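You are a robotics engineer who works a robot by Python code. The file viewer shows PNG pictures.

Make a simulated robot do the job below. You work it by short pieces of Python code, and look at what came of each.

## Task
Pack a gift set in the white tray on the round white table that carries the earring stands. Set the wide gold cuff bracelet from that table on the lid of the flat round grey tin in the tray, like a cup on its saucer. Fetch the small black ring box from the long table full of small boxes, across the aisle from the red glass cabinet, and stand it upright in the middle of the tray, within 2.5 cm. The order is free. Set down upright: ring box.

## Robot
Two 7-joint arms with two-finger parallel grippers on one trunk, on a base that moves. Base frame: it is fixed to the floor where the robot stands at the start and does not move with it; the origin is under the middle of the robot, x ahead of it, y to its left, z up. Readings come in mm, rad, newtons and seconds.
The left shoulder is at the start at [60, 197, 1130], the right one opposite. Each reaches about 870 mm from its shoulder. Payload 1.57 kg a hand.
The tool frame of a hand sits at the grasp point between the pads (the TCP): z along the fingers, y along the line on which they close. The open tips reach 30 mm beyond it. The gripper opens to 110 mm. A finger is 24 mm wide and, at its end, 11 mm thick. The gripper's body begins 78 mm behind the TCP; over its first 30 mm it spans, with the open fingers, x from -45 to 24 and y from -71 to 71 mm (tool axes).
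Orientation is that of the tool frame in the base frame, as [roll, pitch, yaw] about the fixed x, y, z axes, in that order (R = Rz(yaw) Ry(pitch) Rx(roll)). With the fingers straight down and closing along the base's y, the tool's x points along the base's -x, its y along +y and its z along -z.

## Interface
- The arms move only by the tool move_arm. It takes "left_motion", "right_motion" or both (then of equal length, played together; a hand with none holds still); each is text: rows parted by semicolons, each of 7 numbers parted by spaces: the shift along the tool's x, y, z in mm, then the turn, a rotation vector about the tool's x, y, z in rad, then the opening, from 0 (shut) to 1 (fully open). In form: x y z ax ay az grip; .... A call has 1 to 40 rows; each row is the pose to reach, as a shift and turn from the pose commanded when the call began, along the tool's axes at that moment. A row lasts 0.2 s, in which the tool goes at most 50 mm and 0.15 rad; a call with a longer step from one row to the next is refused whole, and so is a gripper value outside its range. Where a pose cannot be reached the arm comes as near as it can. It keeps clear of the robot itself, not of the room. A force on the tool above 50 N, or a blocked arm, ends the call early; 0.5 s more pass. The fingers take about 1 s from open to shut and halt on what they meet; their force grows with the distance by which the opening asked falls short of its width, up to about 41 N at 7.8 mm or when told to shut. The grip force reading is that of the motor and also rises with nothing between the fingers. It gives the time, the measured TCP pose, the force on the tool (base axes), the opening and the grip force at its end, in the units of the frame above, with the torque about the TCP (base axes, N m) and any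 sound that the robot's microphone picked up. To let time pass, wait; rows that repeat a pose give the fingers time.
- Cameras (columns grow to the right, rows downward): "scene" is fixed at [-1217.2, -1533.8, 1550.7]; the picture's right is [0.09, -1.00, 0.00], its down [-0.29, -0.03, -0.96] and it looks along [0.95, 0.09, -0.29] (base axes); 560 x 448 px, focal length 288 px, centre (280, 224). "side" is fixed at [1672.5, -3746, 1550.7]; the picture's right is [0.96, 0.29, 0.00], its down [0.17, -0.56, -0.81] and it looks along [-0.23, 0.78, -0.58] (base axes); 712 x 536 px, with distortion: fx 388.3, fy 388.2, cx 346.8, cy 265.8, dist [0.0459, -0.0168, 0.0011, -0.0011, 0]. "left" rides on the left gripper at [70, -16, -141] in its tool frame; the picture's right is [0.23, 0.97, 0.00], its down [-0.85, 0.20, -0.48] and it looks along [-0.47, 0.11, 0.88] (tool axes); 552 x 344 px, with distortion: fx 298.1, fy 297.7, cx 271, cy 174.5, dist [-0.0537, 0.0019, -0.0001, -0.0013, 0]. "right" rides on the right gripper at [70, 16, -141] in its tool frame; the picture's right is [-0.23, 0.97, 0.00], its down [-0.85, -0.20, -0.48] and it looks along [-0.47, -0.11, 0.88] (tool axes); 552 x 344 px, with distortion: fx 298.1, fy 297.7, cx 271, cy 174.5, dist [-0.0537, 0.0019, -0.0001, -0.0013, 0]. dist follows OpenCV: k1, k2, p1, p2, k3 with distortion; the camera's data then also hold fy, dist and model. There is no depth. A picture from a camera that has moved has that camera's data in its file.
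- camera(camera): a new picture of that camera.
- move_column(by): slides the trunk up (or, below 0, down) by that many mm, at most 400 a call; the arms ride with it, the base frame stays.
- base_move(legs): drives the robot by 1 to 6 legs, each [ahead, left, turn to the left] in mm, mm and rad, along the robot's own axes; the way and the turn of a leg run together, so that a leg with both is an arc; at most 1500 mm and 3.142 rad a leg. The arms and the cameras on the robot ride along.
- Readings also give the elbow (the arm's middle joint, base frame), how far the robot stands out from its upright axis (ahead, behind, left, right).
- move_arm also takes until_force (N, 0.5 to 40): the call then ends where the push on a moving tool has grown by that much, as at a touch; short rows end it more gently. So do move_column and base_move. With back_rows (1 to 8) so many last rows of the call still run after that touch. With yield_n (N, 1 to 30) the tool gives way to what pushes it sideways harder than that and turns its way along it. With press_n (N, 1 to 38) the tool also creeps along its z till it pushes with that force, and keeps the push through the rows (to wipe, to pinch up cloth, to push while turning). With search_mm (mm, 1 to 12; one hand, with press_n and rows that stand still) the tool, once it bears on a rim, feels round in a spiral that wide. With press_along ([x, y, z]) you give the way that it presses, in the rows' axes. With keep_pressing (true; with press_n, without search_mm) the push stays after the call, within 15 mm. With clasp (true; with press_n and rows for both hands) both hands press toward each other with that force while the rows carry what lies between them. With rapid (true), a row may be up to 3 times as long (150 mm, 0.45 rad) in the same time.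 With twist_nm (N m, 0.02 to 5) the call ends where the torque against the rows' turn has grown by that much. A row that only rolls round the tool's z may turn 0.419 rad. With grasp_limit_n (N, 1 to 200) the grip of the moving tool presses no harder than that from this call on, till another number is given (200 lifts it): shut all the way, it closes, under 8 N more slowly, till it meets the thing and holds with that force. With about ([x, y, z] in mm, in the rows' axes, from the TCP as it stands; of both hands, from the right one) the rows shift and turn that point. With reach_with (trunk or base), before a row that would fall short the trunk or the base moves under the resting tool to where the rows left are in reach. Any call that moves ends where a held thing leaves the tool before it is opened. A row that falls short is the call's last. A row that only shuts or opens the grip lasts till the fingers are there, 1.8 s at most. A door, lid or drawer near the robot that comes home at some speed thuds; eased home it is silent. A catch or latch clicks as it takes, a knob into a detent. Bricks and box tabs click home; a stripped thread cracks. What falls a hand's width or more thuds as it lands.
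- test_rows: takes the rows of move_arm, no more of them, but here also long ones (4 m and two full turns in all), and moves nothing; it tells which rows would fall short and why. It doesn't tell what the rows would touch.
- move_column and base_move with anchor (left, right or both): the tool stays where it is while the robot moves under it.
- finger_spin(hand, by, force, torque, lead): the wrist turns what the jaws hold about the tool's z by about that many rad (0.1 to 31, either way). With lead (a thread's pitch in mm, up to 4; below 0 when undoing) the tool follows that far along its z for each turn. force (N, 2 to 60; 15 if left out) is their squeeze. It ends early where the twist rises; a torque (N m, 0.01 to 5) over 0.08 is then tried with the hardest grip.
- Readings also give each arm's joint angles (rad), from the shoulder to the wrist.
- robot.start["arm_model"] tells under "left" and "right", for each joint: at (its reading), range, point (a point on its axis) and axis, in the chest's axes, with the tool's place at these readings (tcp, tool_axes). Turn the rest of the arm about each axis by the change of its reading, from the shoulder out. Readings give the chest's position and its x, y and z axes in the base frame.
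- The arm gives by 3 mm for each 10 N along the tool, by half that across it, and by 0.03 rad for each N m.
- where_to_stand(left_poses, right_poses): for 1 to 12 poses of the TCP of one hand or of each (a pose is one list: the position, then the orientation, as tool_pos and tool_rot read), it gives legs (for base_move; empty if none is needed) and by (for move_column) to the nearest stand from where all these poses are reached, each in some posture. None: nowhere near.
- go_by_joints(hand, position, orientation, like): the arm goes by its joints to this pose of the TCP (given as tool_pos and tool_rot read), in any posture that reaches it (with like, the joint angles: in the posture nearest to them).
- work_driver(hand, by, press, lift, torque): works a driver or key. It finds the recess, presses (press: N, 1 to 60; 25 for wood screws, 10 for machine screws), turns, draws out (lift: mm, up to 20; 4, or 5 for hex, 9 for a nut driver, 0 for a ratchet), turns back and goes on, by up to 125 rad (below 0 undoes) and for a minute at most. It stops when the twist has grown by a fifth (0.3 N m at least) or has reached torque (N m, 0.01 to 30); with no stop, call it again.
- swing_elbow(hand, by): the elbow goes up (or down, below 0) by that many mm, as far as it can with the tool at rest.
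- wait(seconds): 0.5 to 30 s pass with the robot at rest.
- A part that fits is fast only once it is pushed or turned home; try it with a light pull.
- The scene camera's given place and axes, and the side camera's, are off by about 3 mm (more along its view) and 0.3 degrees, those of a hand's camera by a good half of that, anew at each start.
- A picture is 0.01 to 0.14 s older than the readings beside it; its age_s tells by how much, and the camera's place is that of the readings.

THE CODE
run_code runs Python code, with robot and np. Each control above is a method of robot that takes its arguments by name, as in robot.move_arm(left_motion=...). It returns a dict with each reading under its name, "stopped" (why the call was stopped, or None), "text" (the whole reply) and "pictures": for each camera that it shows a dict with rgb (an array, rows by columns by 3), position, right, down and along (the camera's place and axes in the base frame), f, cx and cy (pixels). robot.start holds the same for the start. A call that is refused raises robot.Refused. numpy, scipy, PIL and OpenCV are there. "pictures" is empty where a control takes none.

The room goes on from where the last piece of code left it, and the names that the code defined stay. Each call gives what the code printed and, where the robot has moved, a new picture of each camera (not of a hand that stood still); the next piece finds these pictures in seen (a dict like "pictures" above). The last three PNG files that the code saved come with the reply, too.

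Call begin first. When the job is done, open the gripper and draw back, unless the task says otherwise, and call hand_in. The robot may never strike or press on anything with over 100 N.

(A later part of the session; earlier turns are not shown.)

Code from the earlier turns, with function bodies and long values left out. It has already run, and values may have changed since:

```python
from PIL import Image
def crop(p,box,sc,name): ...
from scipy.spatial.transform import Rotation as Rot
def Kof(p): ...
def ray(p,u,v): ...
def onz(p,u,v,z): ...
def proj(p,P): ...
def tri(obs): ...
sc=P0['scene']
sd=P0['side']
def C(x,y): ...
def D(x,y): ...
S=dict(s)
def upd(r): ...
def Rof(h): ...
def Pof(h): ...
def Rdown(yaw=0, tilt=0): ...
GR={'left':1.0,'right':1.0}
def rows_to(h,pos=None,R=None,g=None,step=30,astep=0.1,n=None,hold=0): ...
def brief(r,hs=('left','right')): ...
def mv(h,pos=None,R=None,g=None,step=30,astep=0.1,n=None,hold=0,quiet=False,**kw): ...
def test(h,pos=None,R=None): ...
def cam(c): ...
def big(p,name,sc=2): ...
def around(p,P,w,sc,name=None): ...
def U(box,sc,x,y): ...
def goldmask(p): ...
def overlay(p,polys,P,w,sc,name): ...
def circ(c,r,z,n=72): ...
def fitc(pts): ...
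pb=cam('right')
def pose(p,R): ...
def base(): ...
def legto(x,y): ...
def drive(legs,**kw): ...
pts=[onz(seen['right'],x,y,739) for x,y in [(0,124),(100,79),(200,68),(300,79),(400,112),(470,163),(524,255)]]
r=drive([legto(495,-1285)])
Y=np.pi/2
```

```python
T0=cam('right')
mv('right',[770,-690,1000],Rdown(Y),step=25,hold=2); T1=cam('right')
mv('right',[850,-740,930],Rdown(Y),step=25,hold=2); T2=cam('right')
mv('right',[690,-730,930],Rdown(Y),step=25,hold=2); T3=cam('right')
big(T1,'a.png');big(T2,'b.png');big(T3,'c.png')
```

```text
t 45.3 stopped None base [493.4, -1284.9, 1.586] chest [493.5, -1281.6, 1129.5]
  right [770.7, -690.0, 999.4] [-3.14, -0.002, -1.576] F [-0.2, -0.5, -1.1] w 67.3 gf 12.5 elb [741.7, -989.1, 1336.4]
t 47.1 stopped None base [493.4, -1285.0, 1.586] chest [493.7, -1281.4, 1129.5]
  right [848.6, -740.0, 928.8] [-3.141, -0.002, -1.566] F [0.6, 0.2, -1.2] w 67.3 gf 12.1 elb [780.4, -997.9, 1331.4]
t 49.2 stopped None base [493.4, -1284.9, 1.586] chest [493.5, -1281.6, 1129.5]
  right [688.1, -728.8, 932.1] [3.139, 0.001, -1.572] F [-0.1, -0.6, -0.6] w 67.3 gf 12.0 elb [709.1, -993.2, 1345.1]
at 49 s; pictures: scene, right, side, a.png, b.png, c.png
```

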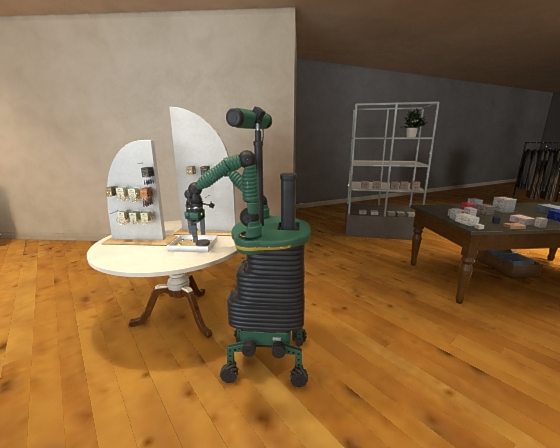

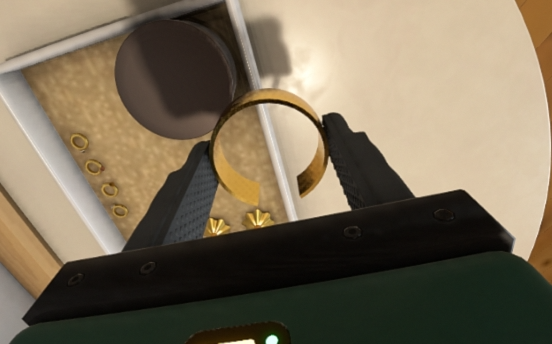

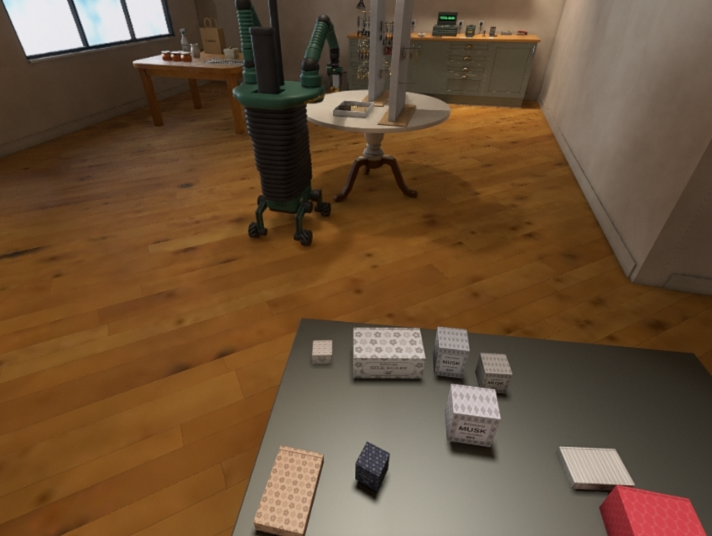

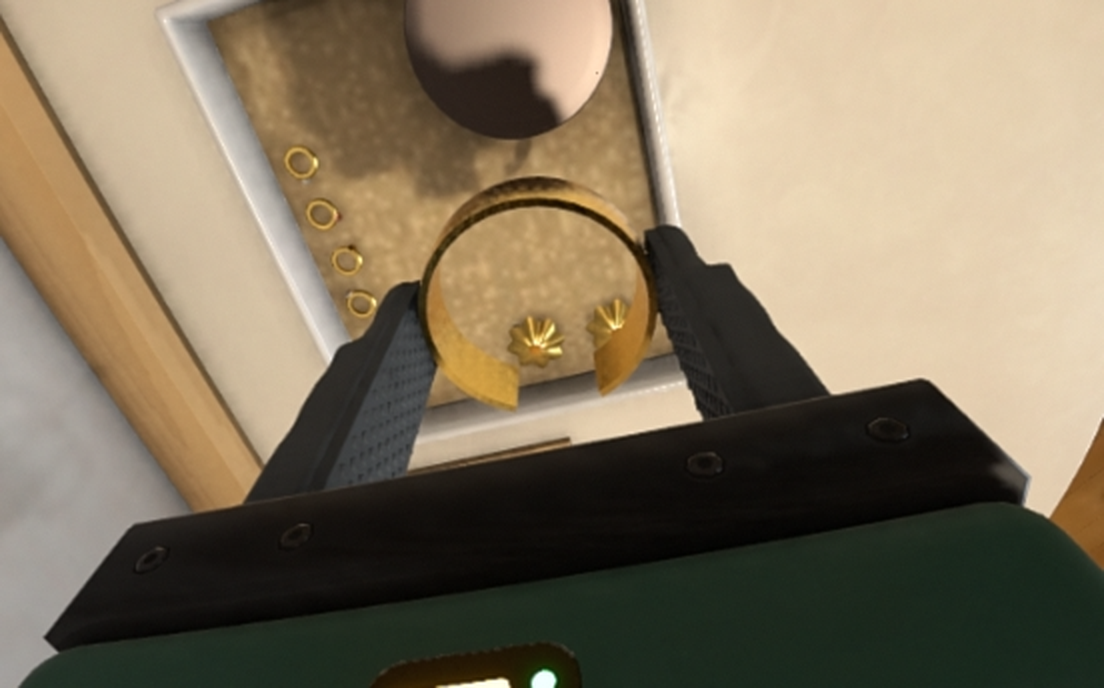

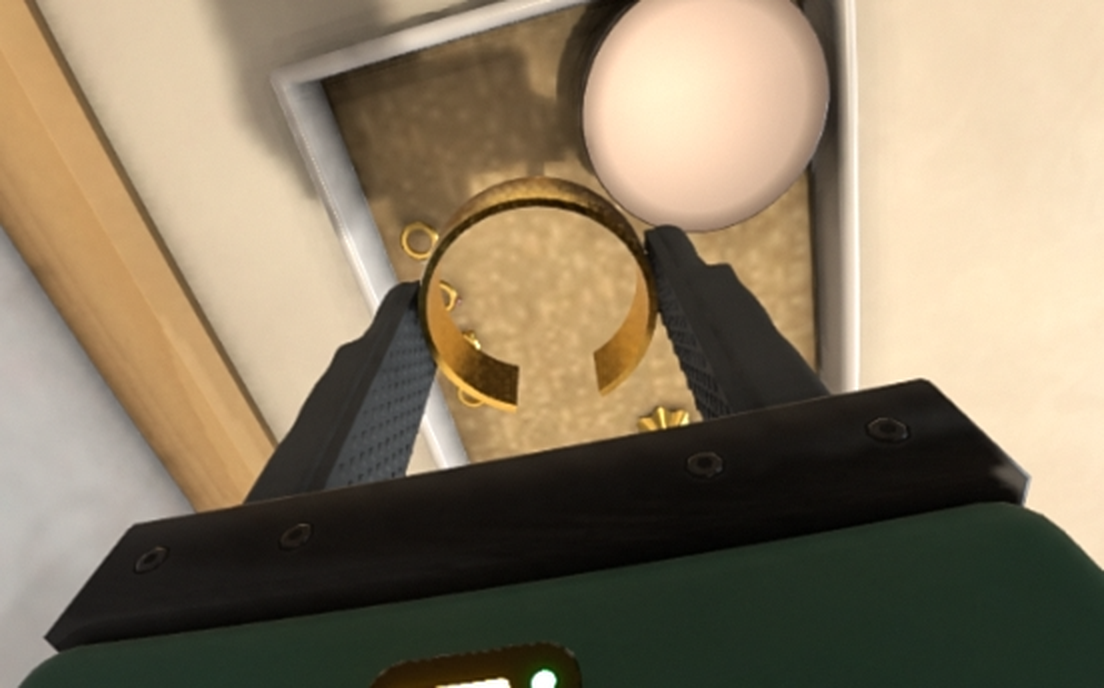

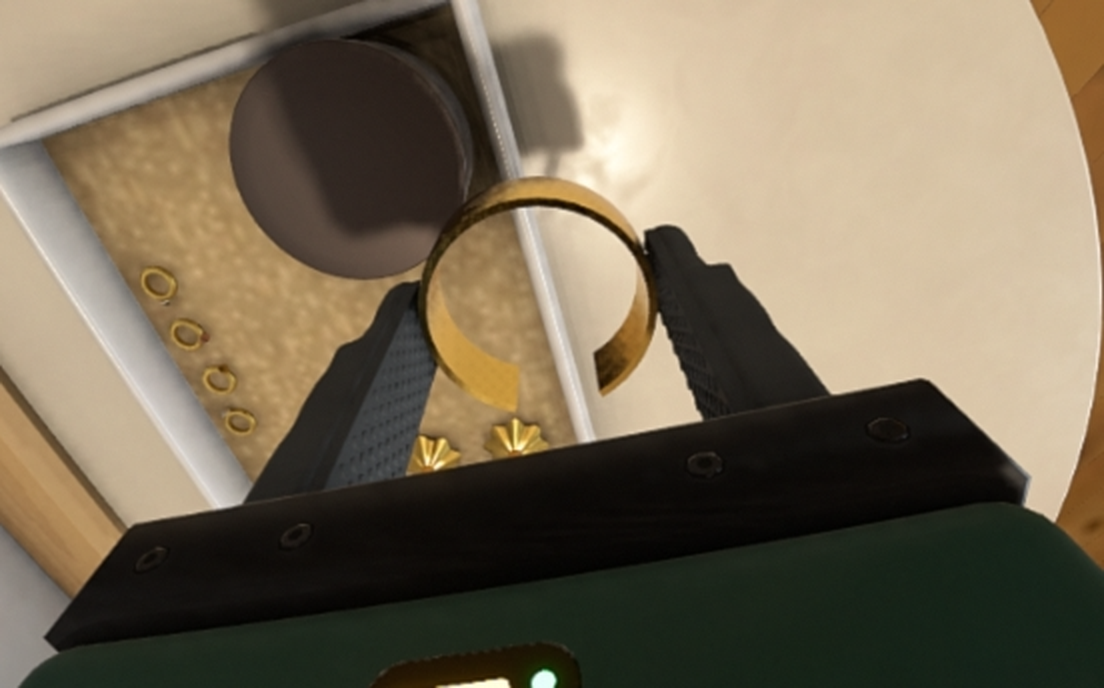

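```python
from scipy.optimize import least_squares
H=lambda x,y:(x/2-.25,y/2-.25)
obs=[(T1,[(405,20),(420,78),(460,123),(515,139),(570,119),(603,75),(612,25)]),
     (T2,[(640,3),(600,50),(583,115),(600,180),(640,217),(700,231),(770,205),(815,150),(828,90),(815,30)]),
     (T3,[(230,145),(250,80),(310,42),(245,205),(300,260),(365,278),(410,270)])]
def res(x):
    return np.concatenate([[np.linalg.norm(onz(p,*H(*q),x[2])[:2]-x[:2])-x[3] for q in qs] for p,qs in obs])
f=least_squares(res,[768,-767,785,55]);print(f.x,res(f.x));tin=f.x
print('ring1',tri([(T1,*H(301,162)),(T2,*H(419,240)),(T3,*H(158,283))]))
print('ring2',tri([(T1,*H(321,214)),(T3,*H(187,334))]))
print('ring4',tri([(T1,*H(361,303)),(T3,*H(239,421))]))
print('floor corner',tri([(T1,*H(207,22)),(T2,*H(322,80)),(T3,*H(44,140))]))
print('rim corner',tri([(T1,*H(157,10)),(T2,*H(272,74))]))
for p,n in((T1,'a.png'),(T2,'b.png'),(T3,'c.png')): overlay(p,[circ(tin,tin[3],tin[2])],tin[:3],90,5,n)
```

```text
[ 769.9 -764.3  798.3   53. ] [-0.  -1.  -0.8 -0.   0.3  0.3  0.2 -1.1 -0.4  0.3  0.8  0.2  0.4  0.3
  0.1 -0.7 -0.5  0.5  0.7  0.7  0.7 -0.6 -0.8  0.3]
ring1 (array([ 921.4, -724.4,  751.4]), [0.6, 0.6, 0.2])
ring2 (array([ 922.2, -689.5,  750.2]), [0.1, 0.1])
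ring4 (array([ 919.6, -622.6,  751.5]), [0.2, 0.2])
floor corner (array([ 944.3, -814.2,  747.5]), [0.5, 0.5, 0.2])
rim corner (array([ 952.2, -821.8,  782.6]), [1.1, 1.1])
a.png (163, -73, 343, 106) 5
b.png (263, -34, 443, 145) 5
c.png (84, -5, 264, 174) 5
at 49 s; pictures: a.png, b.png, c.png
```

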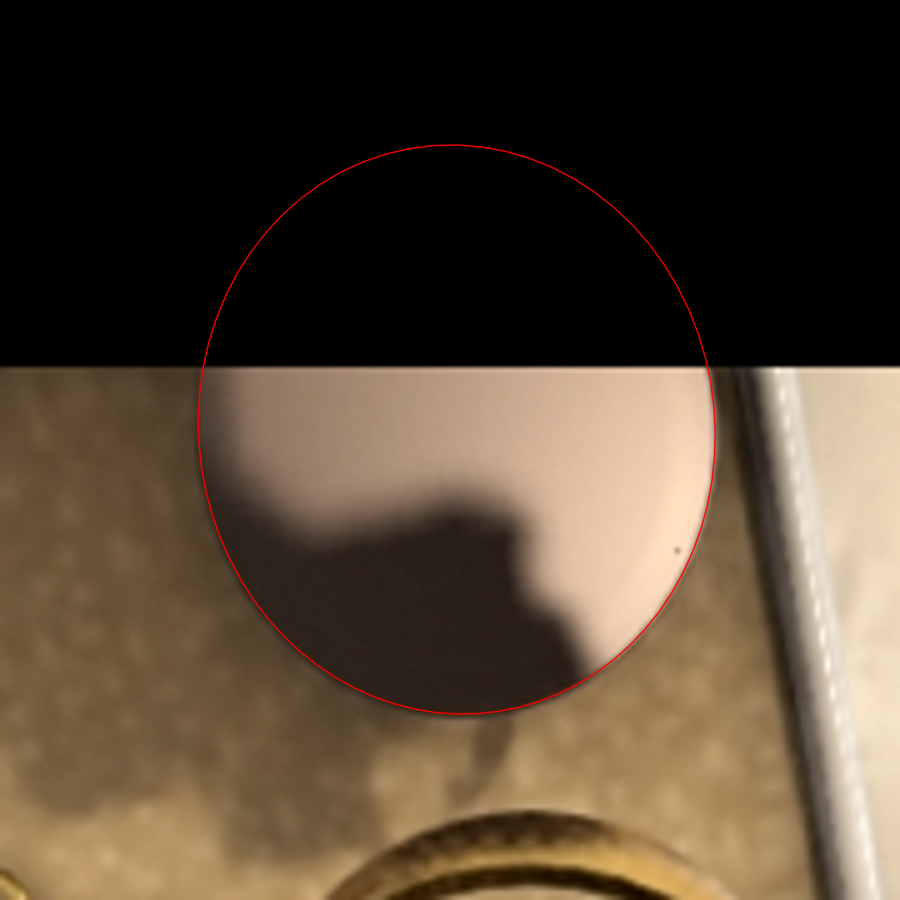

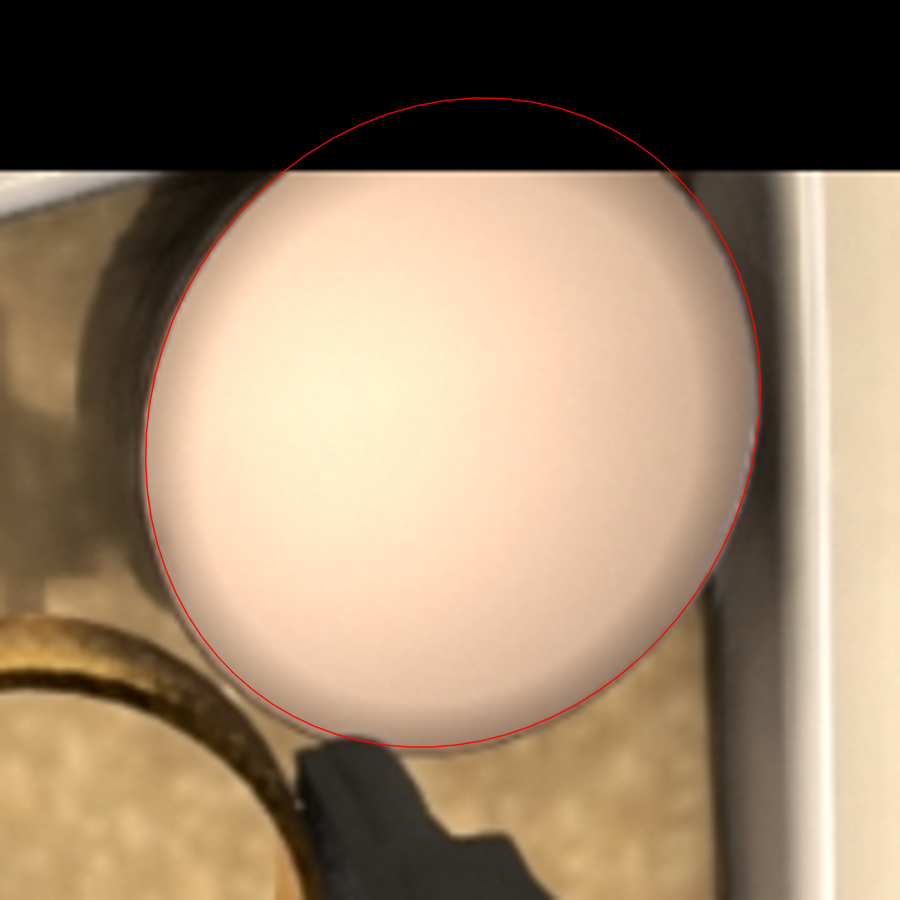

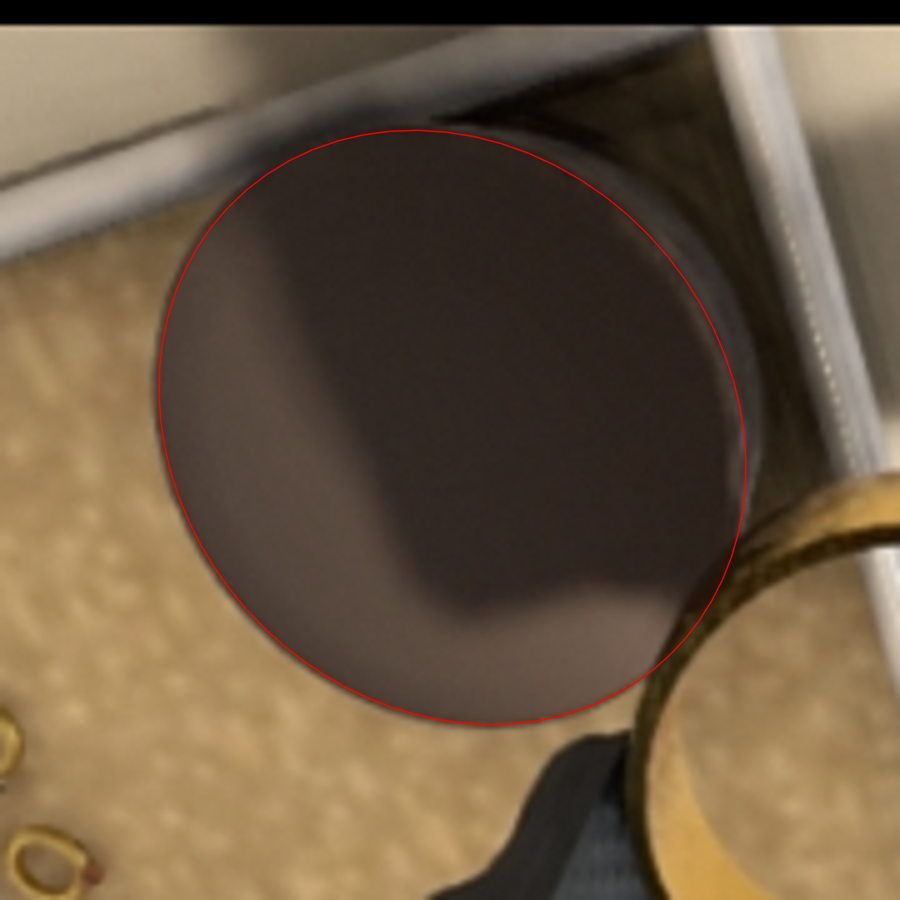

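```python
mv('right',[tin[0],tin[1],900],Rdown(Y),step=20,hold=1)
mv('right',[tin[0],tin[1],852],Rdown(Y),step=10,hold=3)
pa=cam('right')
Pt=Pof('right')
overlay(pa,[circ(tin,tin[3],tin[2]),circ(Pt,34,Pt[2]-13.3),circ(Pt,34,Pt[2]-34.8)],tin[:3],110,4,'a.png')
```

```text
t 50.8 stopped None base [493.4, -1285.0, 1.586] chest [493.3, -1281.4, 1129.5]
  right [772.3, -764.5, 898.2] [-3.138, 0.002, -1.571] F [-0.9, 0.1, -0.7] w 67.3 gf 12.3 elb [745.1, -999.4, 1344.4]
t 52.5 stopped None base [493.4, -1284.9, 1.586] chest [493.6, -1281.4, 1129.5]
  right [770.1, -764.3, 852.9] [3.138, -0.001, -1.569] F [-0.3, 0.1, 0.6] w 67.3 gf 12.0 elb [749.4, -980.3, 1322.3]
a.png (160, 20, 380, 240) 4
at 53 s; pictures: scene, right, side, a.png
```

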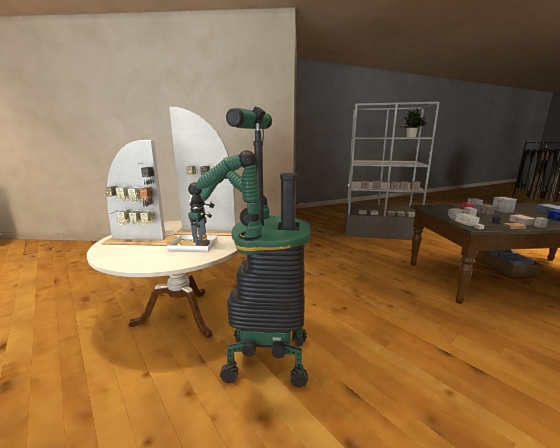

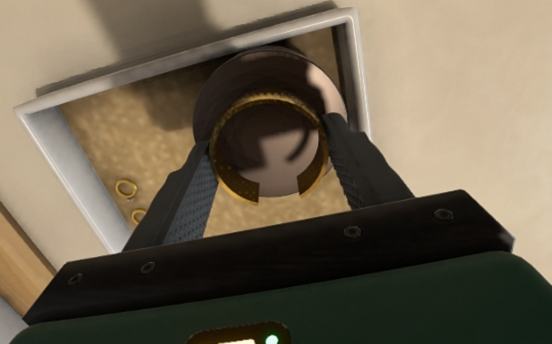

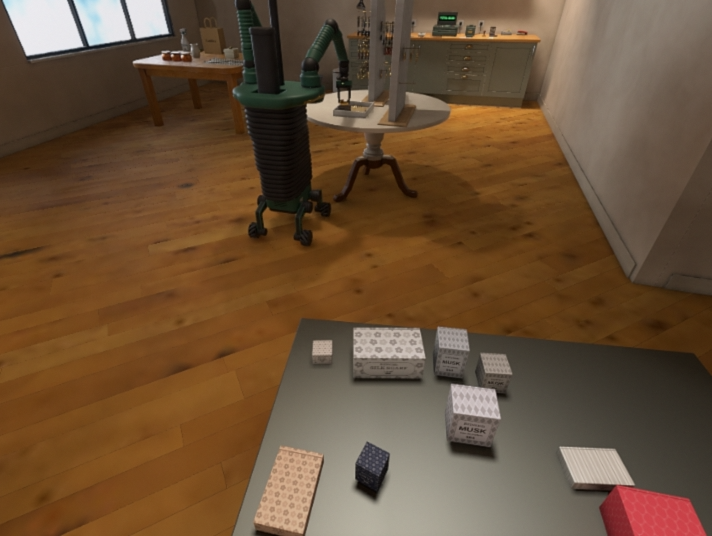

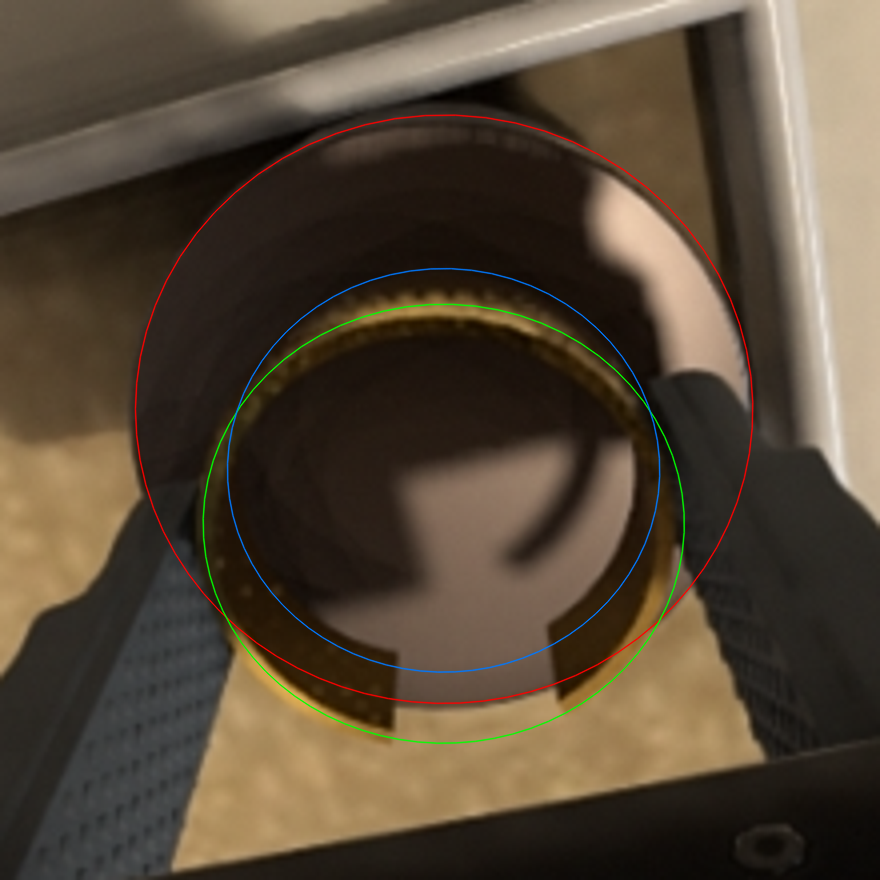

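```python
r=mv('right',[tin[0],tin[1],826],Rdown(Y),step=1.5,until_force=2.5)
print(r['text'])
w=upd(robot.wait(seconds=0.5));brief(w,('right',))
pa=cam('right');Pt=Pof('right')
overlay(pa,[circ(tin,tin[3],tin[2]),circ(Pt,34,Pt[2]-13.3),circ(Pt,34,Pt[2]-34.8)],tin[:3],110,4,'a.png')
```

```text
t 56.1 stopped stopped in row 16 (right hand): the force on the tool changed by as much as was asked; the commanded pose now lies on the row's line, as far along as the tool got base [493.4, -1285.0, 1.586] chest [493.6, -1281.2, 1129.4]
  right [768.9, -765.1, 832.8] [3.138, -0.002, -1.569] F [0.7, -0.4, -0.5] w 67.3 gf 12.2 elb [749.0, -974.7, 1311.5]
t: 56.1
left_tool_pos: [225.2, -956.9, 1051.1]
left_tool_rot: [3.139, -0.002, -1.554]
left_contact_force: [0.1, -0.1, -0.3]
left_wrist_torque: [0.02, 0.0, 0.02]
left_grip_width: 110.0
left_gripper_force: 0.0
left_joint angles: [0.009, -0.108, -0.213, 2.286, -0.03, 0.96, -0.204]
left_elbow: [287.0, -1225.7, 1443.4]
right_tool_pos: [768.9, -765.1, 832.8]
right_tool_rot: [3.138, -0.002, -1.569]
right_contact_force: [0.7, -0.4, -0.5]
right_wrist_torque: [0.0, 0.01, -0.01]
right_grip_width: 67.3
right_gripper_force: 12.2
right_joint angles: [0.274, 0.843, 0.106, 1.695, -0.131, 0.611, -0.079]
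right_elbow: [749.0, -974.7, 1311.5]
right joints allow a turn about the tool's z of: [3.84, -3.665]
trunk travel left (down, up): [-625.0, 365.0]
robot x, y, heading: [493.4, -1285.0, 1.586]
stands out: [561.0, 317.0, 332.0, 342.0]
chest position: [493.6, -1281.2, 1129.4]
chest axes: [[-0.0177, 0.9998, -0.0022], [-0.9998, -0.0177, 0.0003], [0.0003, 0.0022, 1.0]]
stops so far: 1
stopped in row 16 (right hand): the force on the tool changed by as much as was asked; the commanded pose now lies on the row's line, as far along as the tool got
t 56.6 stopped None base [493.4, -1285.0, 1.586] chest [493.6, -1281.2, 1129.5]
  right [768.7, -764.3, 832.9] [3.138, -0.002, -1.569] F [0.2, -0.7, -1.3] w 67.3 gf 11.9 elb [751.3, -973.7, 1311.3]
a.png (158, 33, 378, 253) 4
at 57 s; pictures: scene, right, side, a.png
```

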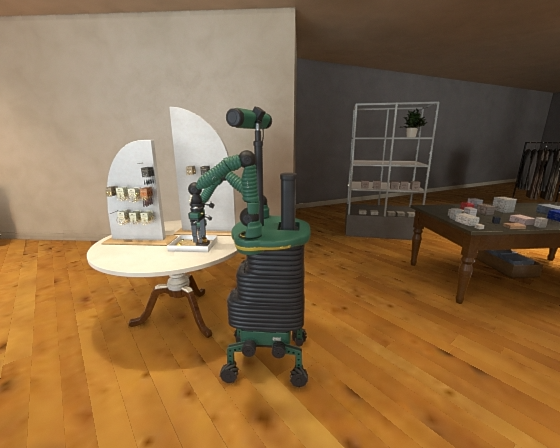

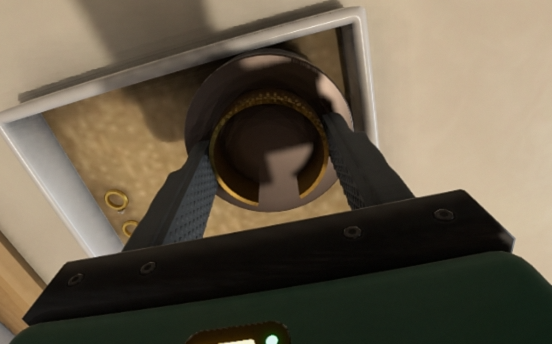

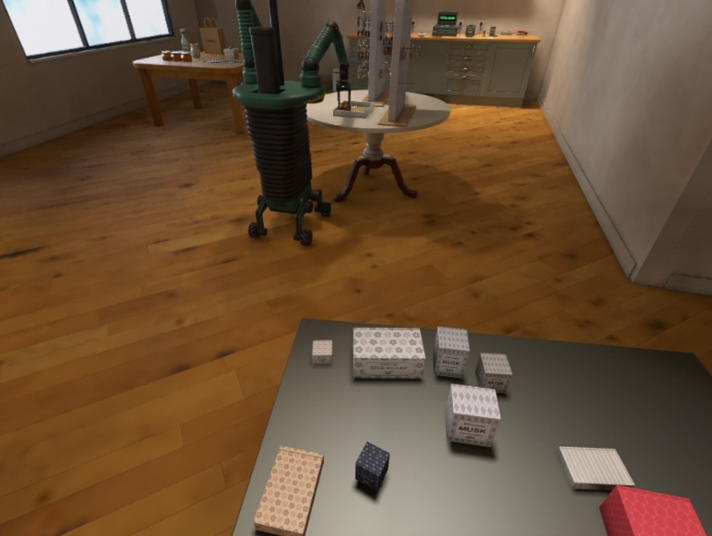

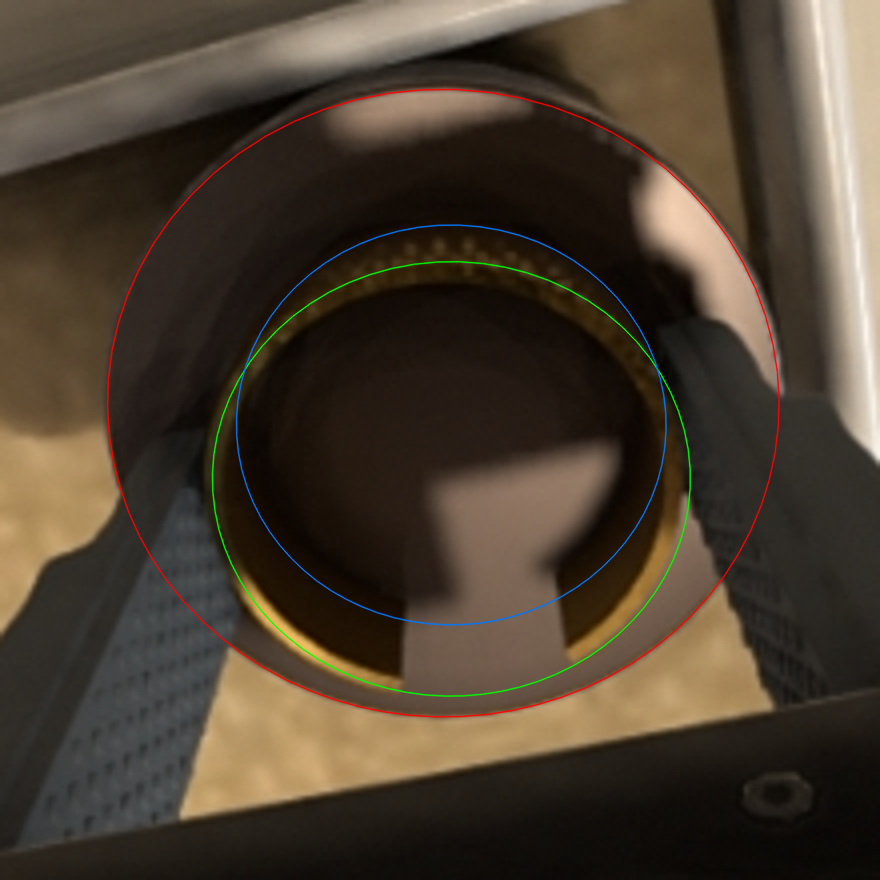

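```python
r=upd(robot.move_arm(right_motion='0 0 0 0 0 0 0.66;0 0 0 0 0 0 0.72;0 0 0 0 0 0 0.8;0 0 0 0 0 0 0.85;0 0 0 0 0 0 0.85'));GR['right']=0.85;brief(r,('right',))
if r['right_grip_width']>85:
    mv('right',Pof('right')+[0,0,45],Rdown(Y),step=8)
    pa=cam('right')
    overlay(pa,[circ(tin,tin[3],tin[2]),circ(tin,34,tin[2]+21.5)],tin[:3],110,4,'a.png')
    mv('right',[810,-715,1040],Rdown(Y),g=1.0,step=25,hold=3)
    T4=cam('right');big(T4,'b.png')
```

```text
t 58.2 stopped None base [493.4, -1285.0, 1.586] chest [493.5, -1281.4, 1129.5]
  right [768.4, -764.8, 832.6] [-3.139, -0.004, -1.571] F [0.9, -0.3, -0.7] w 93.1 gf 0.1 elb [749.5, -971.5, 1311.3]
t 59.8 stopped None base [493.4, -1284.9, 1.586] chest [493.4, -1281.7, 1129.5]
  right [767.9, -763.3, 876.6] [-3.139, 0.005, -1.571] F [0.3, -0.3, 0.0] w 93.1 gf 0.0 elb [747.2, -992.5, 1330.9]
a.png (160, 8, 380, 228) 4
t 62.1 stopped None base [493.4, -1285.0, 1.586] chest [493.6, -1281.4, 1129.5]
  right [811.5, -716.9, 1041.5] [3.14, 0.002, -1.572] F [-0.6, -0.8, -0.7] w 110.0 gf 0.0 elb [754.0, -1015.0, 1357.4]
at 62 s; pictures: scene, right, side, a.png, b.png
```

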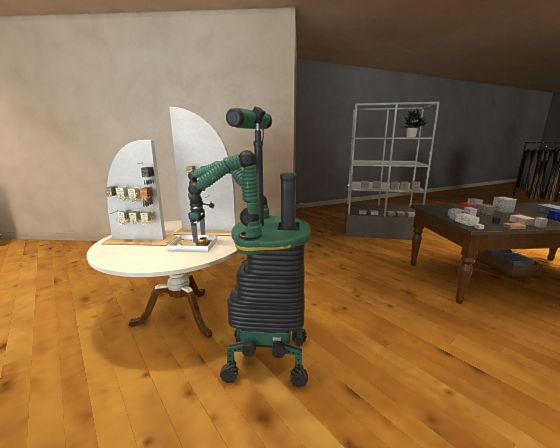

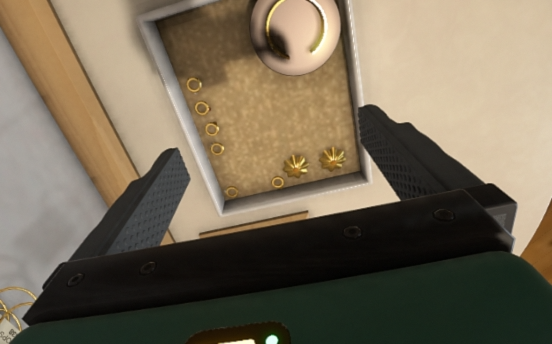

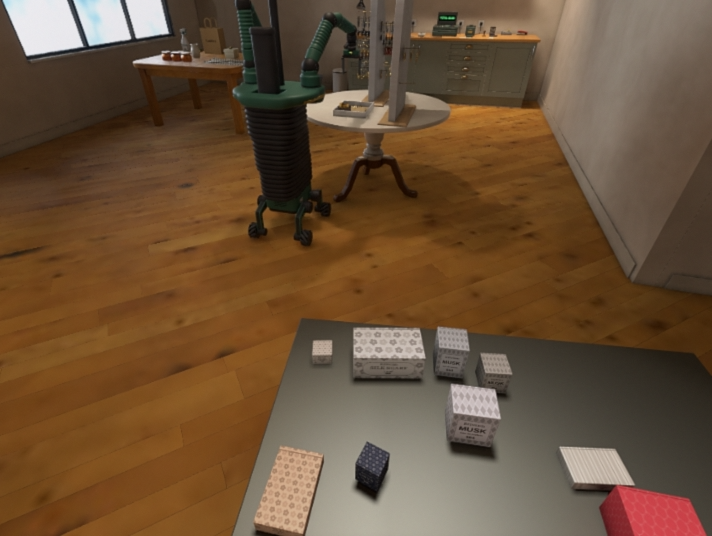

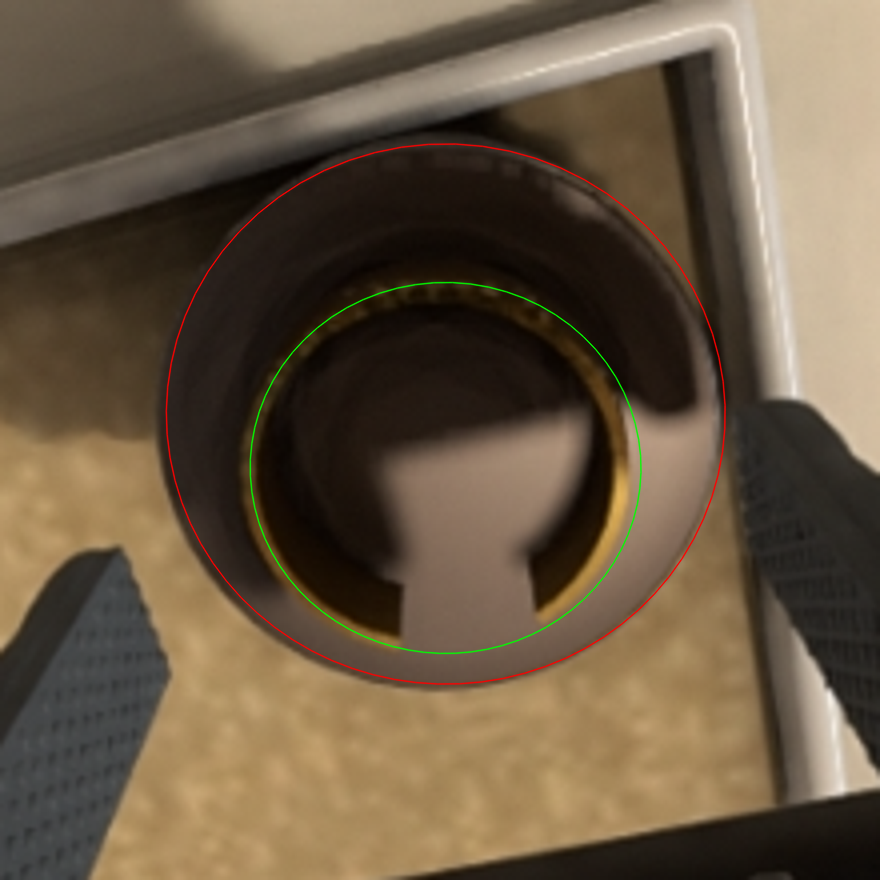

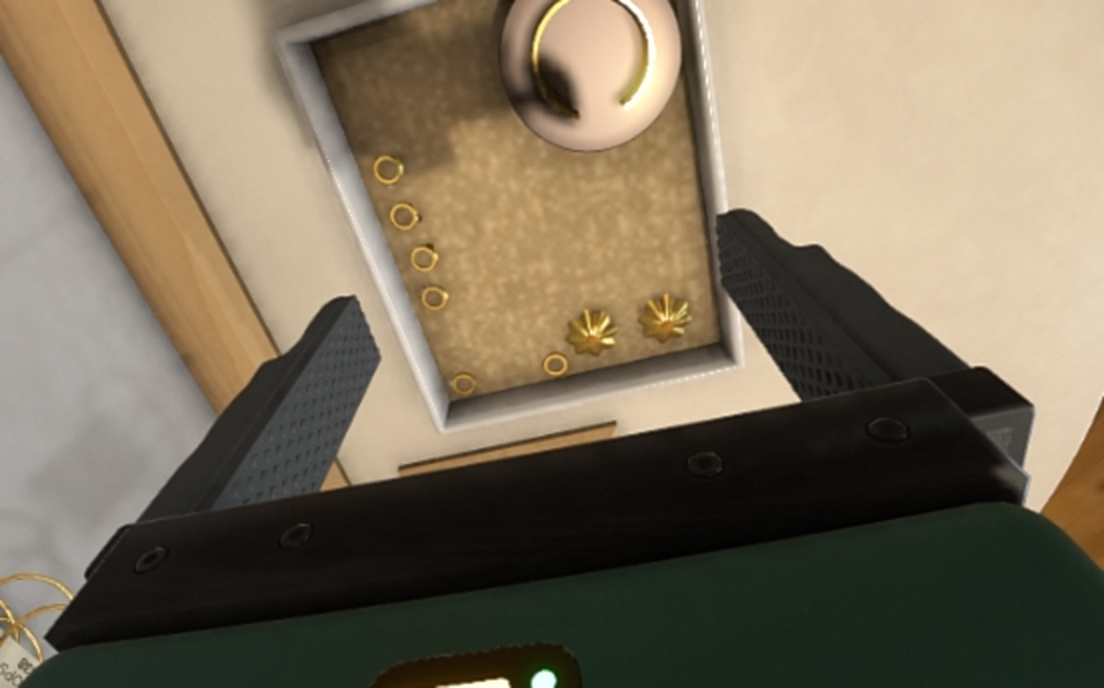

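```python
mv('right',[810,-765,1060],Rdown(Y),step=25,hold=3)
T5=cam('right');big(T5,'a.png')
for q in [(277,35),(441,432),(744,366)]: print(onz(T4,*H(*q),783))
for q in [(310,42),(449,401),(722,342)]: print(onz(T4,*H(*q),748))
mv('right',[720,-940,1050],Rdown(Y),step=30,hold=1)
```

```text
t 64.0 stopped None base [493.4, -1285.0, 1.586] chest [493.6, -1281.5, 1129.5]
  right [811.0, -764.6, 1058.6] [3.141, -0.003, -1.572] F [-0.3, -0.4, 0.1] w 110.0 gf 0.1 elb [747.0, -1055.0, 1388.7]
[ 951.1 -819.8  783. ]
[ 944.2 -516.4  783. ]
[ 695.3 -522.6  783. ]
[ 945.2 -813.4  748. ]
[ 940.1 -523.   748. ]
[ 702.9 -527.1  748. ]
t 66.3 stopped None base [493.4, -1284.9, 1.586] chest [493.1, -1282.1, 1129.1]
  right [718.8, -940.9, 1051.0] [3.141, -0.003, -1.572] F [-0.3, -0.3, 0.1] w 110.0 gf 0.0 elb [685.3, -1214.9, 1441.6]
at 66 s; pictures: scene, right, side, a.png
```

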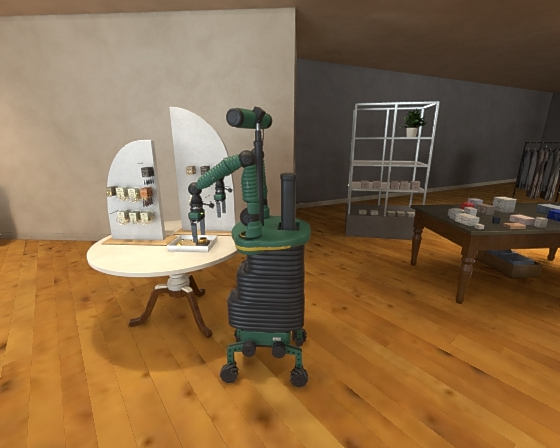

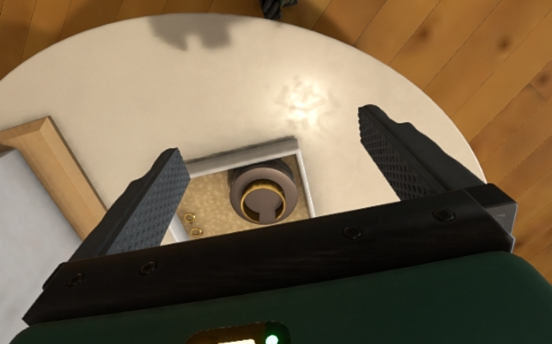

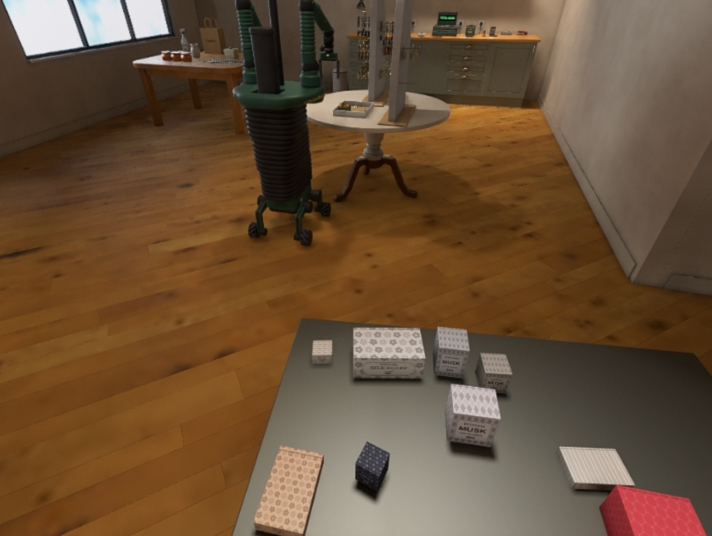

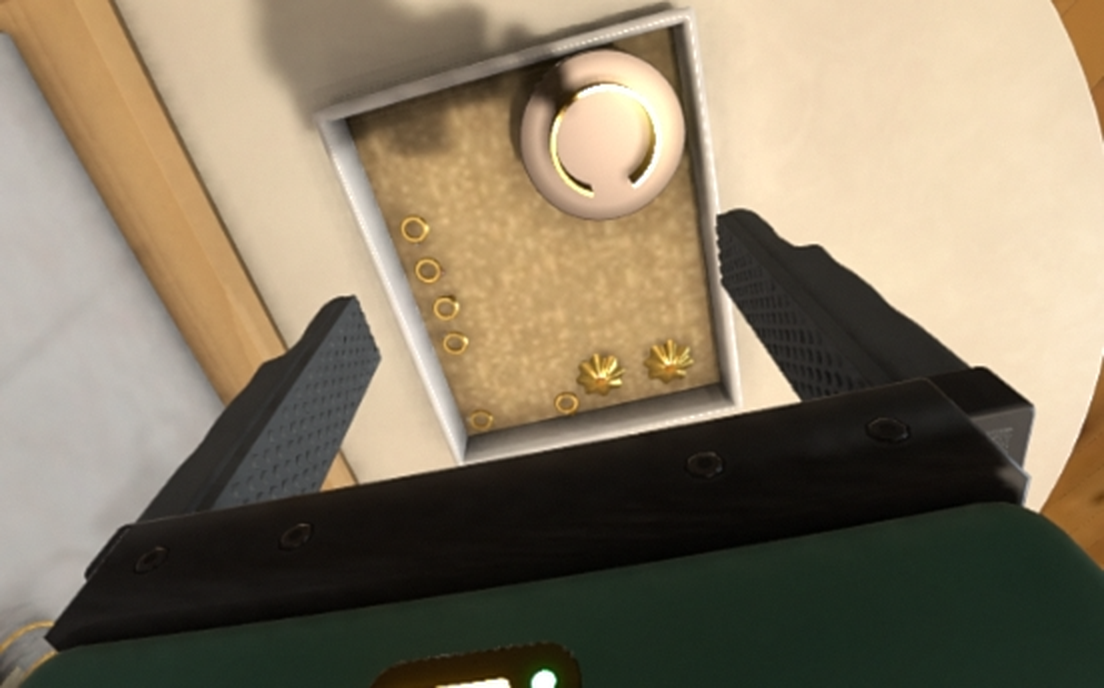

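```python
cs=np.array([onz(T5,*H(*q),783) for q in [(316,116),(693,9),(742,408),(459,465)]]);print(cs,cs.mean(0));trayc=cs.mean(0)[:2]
stand1=base().copy()
from PIL import ImageDraw
for nm,fn in(('scene','a.png'),('side','b.png')):
    p=seen[nm];im=Image.fromarray(p['rgb']).resize((p['rgb'].shape[1]*2,p['rgb'].shape[0]*2));d=ImageDraw.Draw(im)
    for c in [(490,-1700),(600,-2400),(700,-3100),(992,-3244)]:
        pts=circ(c,370,0,36);ok=((pts-p['position'])@p['along'])>100
        uv=proj(p,pts[ok])*2
        for u,v in uv: d.ellipse([u-2,v-2,u+2,v+2],fill=(0,255,0))
    im.save(fn)
```

```text
[[ 951.6 -820.4  783. ]
 [ 700.5 -826.6  783. ]
 [ 693.5 -521.5  783. ]
 [ 944.  -517.4  783. ]] [ 822.4 -671.5  783. ]
at 66 s; pictures: a.png, b.png
```

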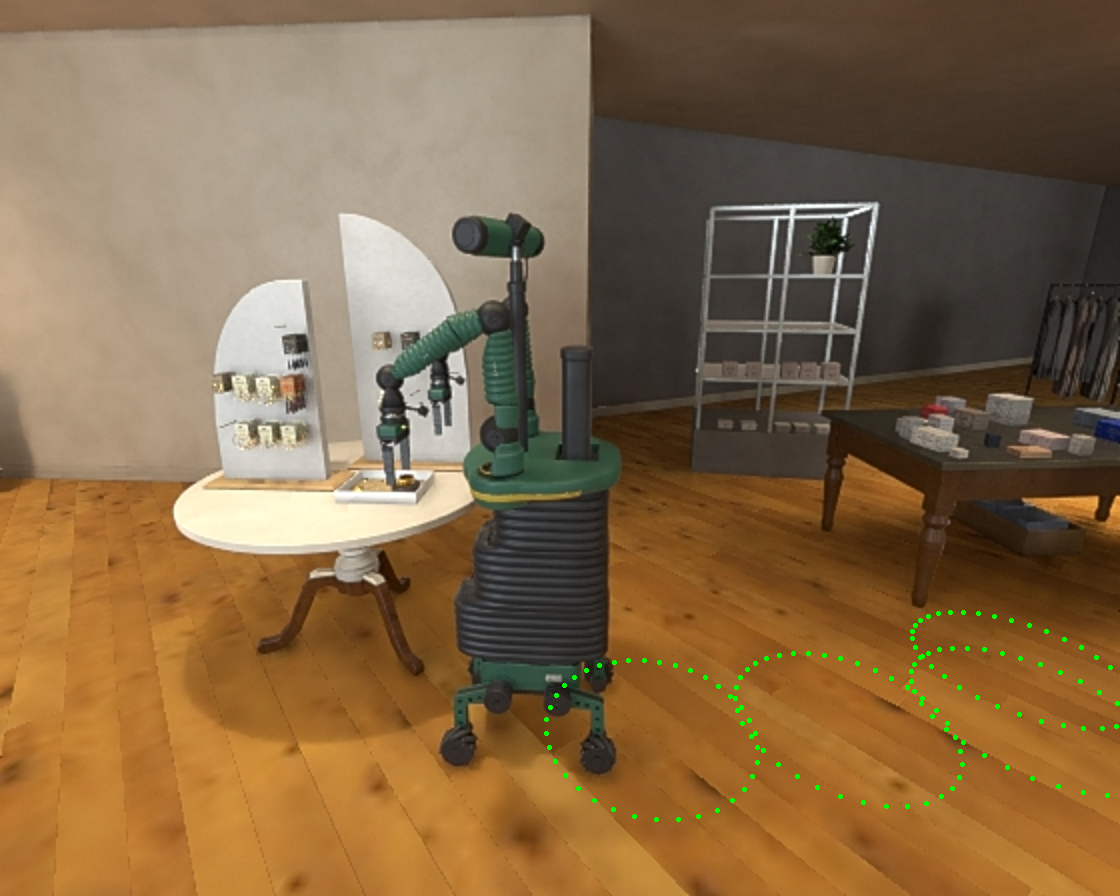

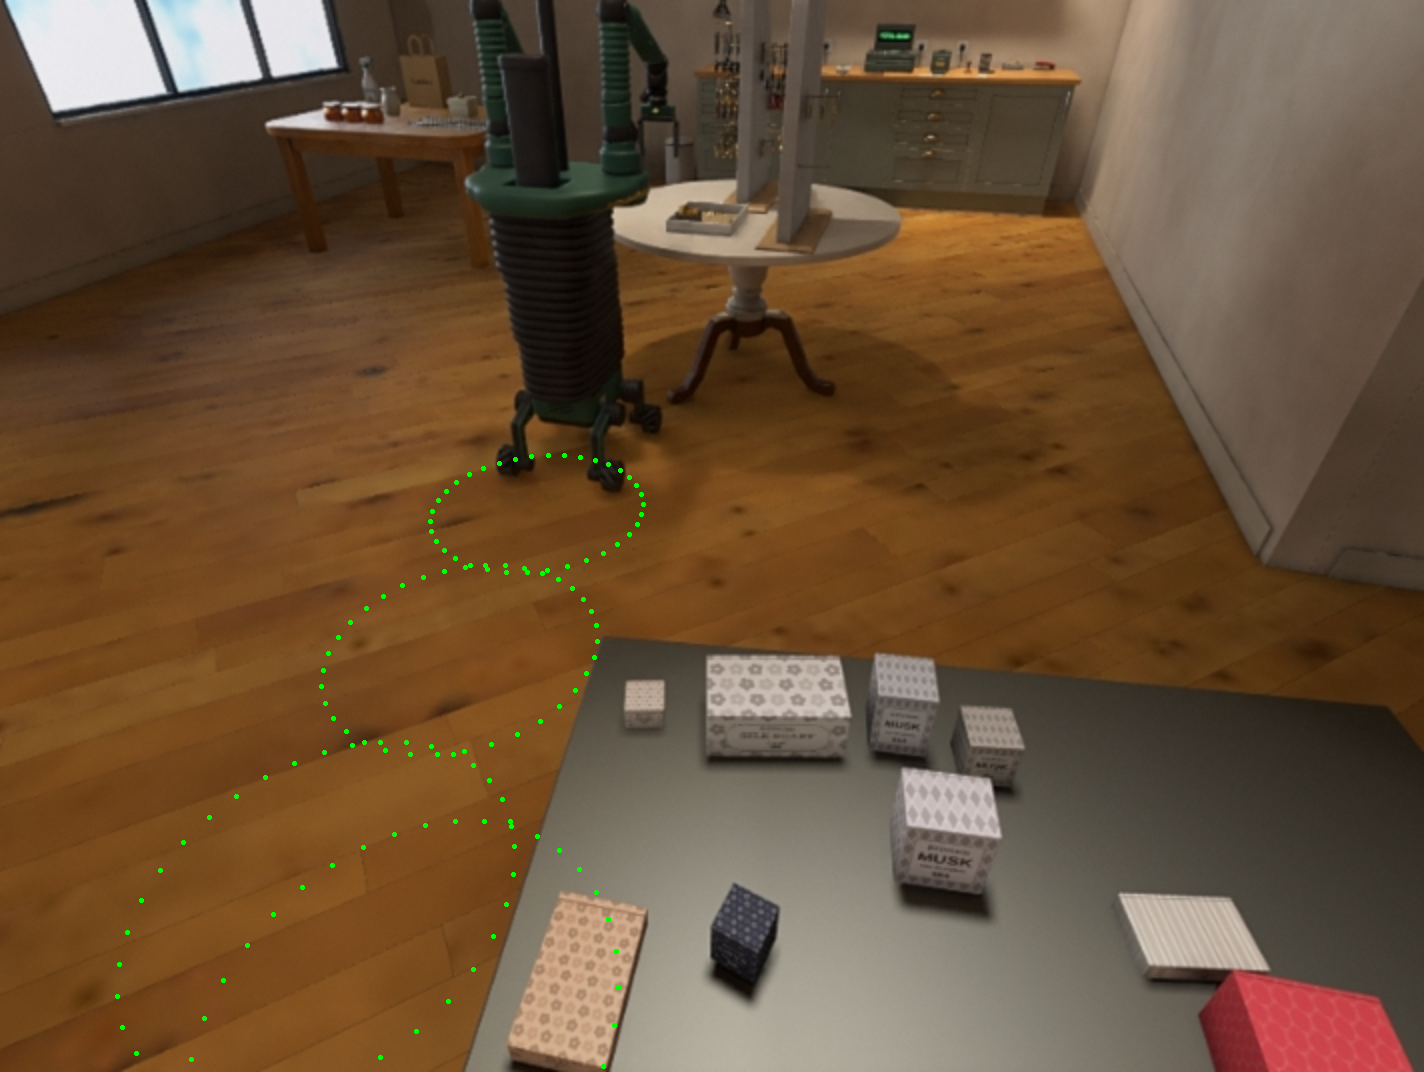

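```python
r=drive([[-700,0,0]])
if not r['stopped']: r=drive([[0,0,float(np.radians(-60)-base()[2])]])
def rel(a,l,z):
    b=base();d=Rot.from_euler('z',b[2]).apply([a,l,0]);return np.array([b[0]+d[0],b[1]+d[1],z])
hd=base()[2]
test('left',rel(560,260,1330),Rdown(hd,1.15))
```

```text
t 70.3 stopped None base [503.2, -1995.7, 1.581] chest [501.9, -1994.2, 1129.8]
  left [238.2, -1665.5, 1049.0] [3.139, -0.004, -1.562] F [-0.6, 0.2, 0.4] w 110.0 gf 0.0 elb [297.0, -1937.7, 1443.2]
  right [731.1, -1653.5, 1051.6] [3.14, -0.002, -1.58] F [-0.3, 0.2, -0.1] w 110.0 gf 0.1 elb [694.8, -1928.0, 1442.4]
  stands out [387.0, 326.0, 332.0, 303.0]
t 76.7 stopped None base [504.9, -1994.8, -1.035] chest [502.4, -1997.0, 1129.1]
  left [894.7, -2147.3, 1049.7] [3.14, -0.002, 2.11] F [1.2, 0.6, -0.5] w 110.0 gf 0.0 elb [709.3, -1943.6, 1440.7]
  right [476.3, -2406.5, 1051.2] [3.141, -0.001, 2.091] F [-0.4, 0.3, -0.8] w 110.0 gf 0.1 elb [372.1, -2152.4, 1441.2]
  stands out [385.0, 321.0, 332.0, 303.0]
every row is in reach
at 77 s; pictures: scene, right, left, side
```

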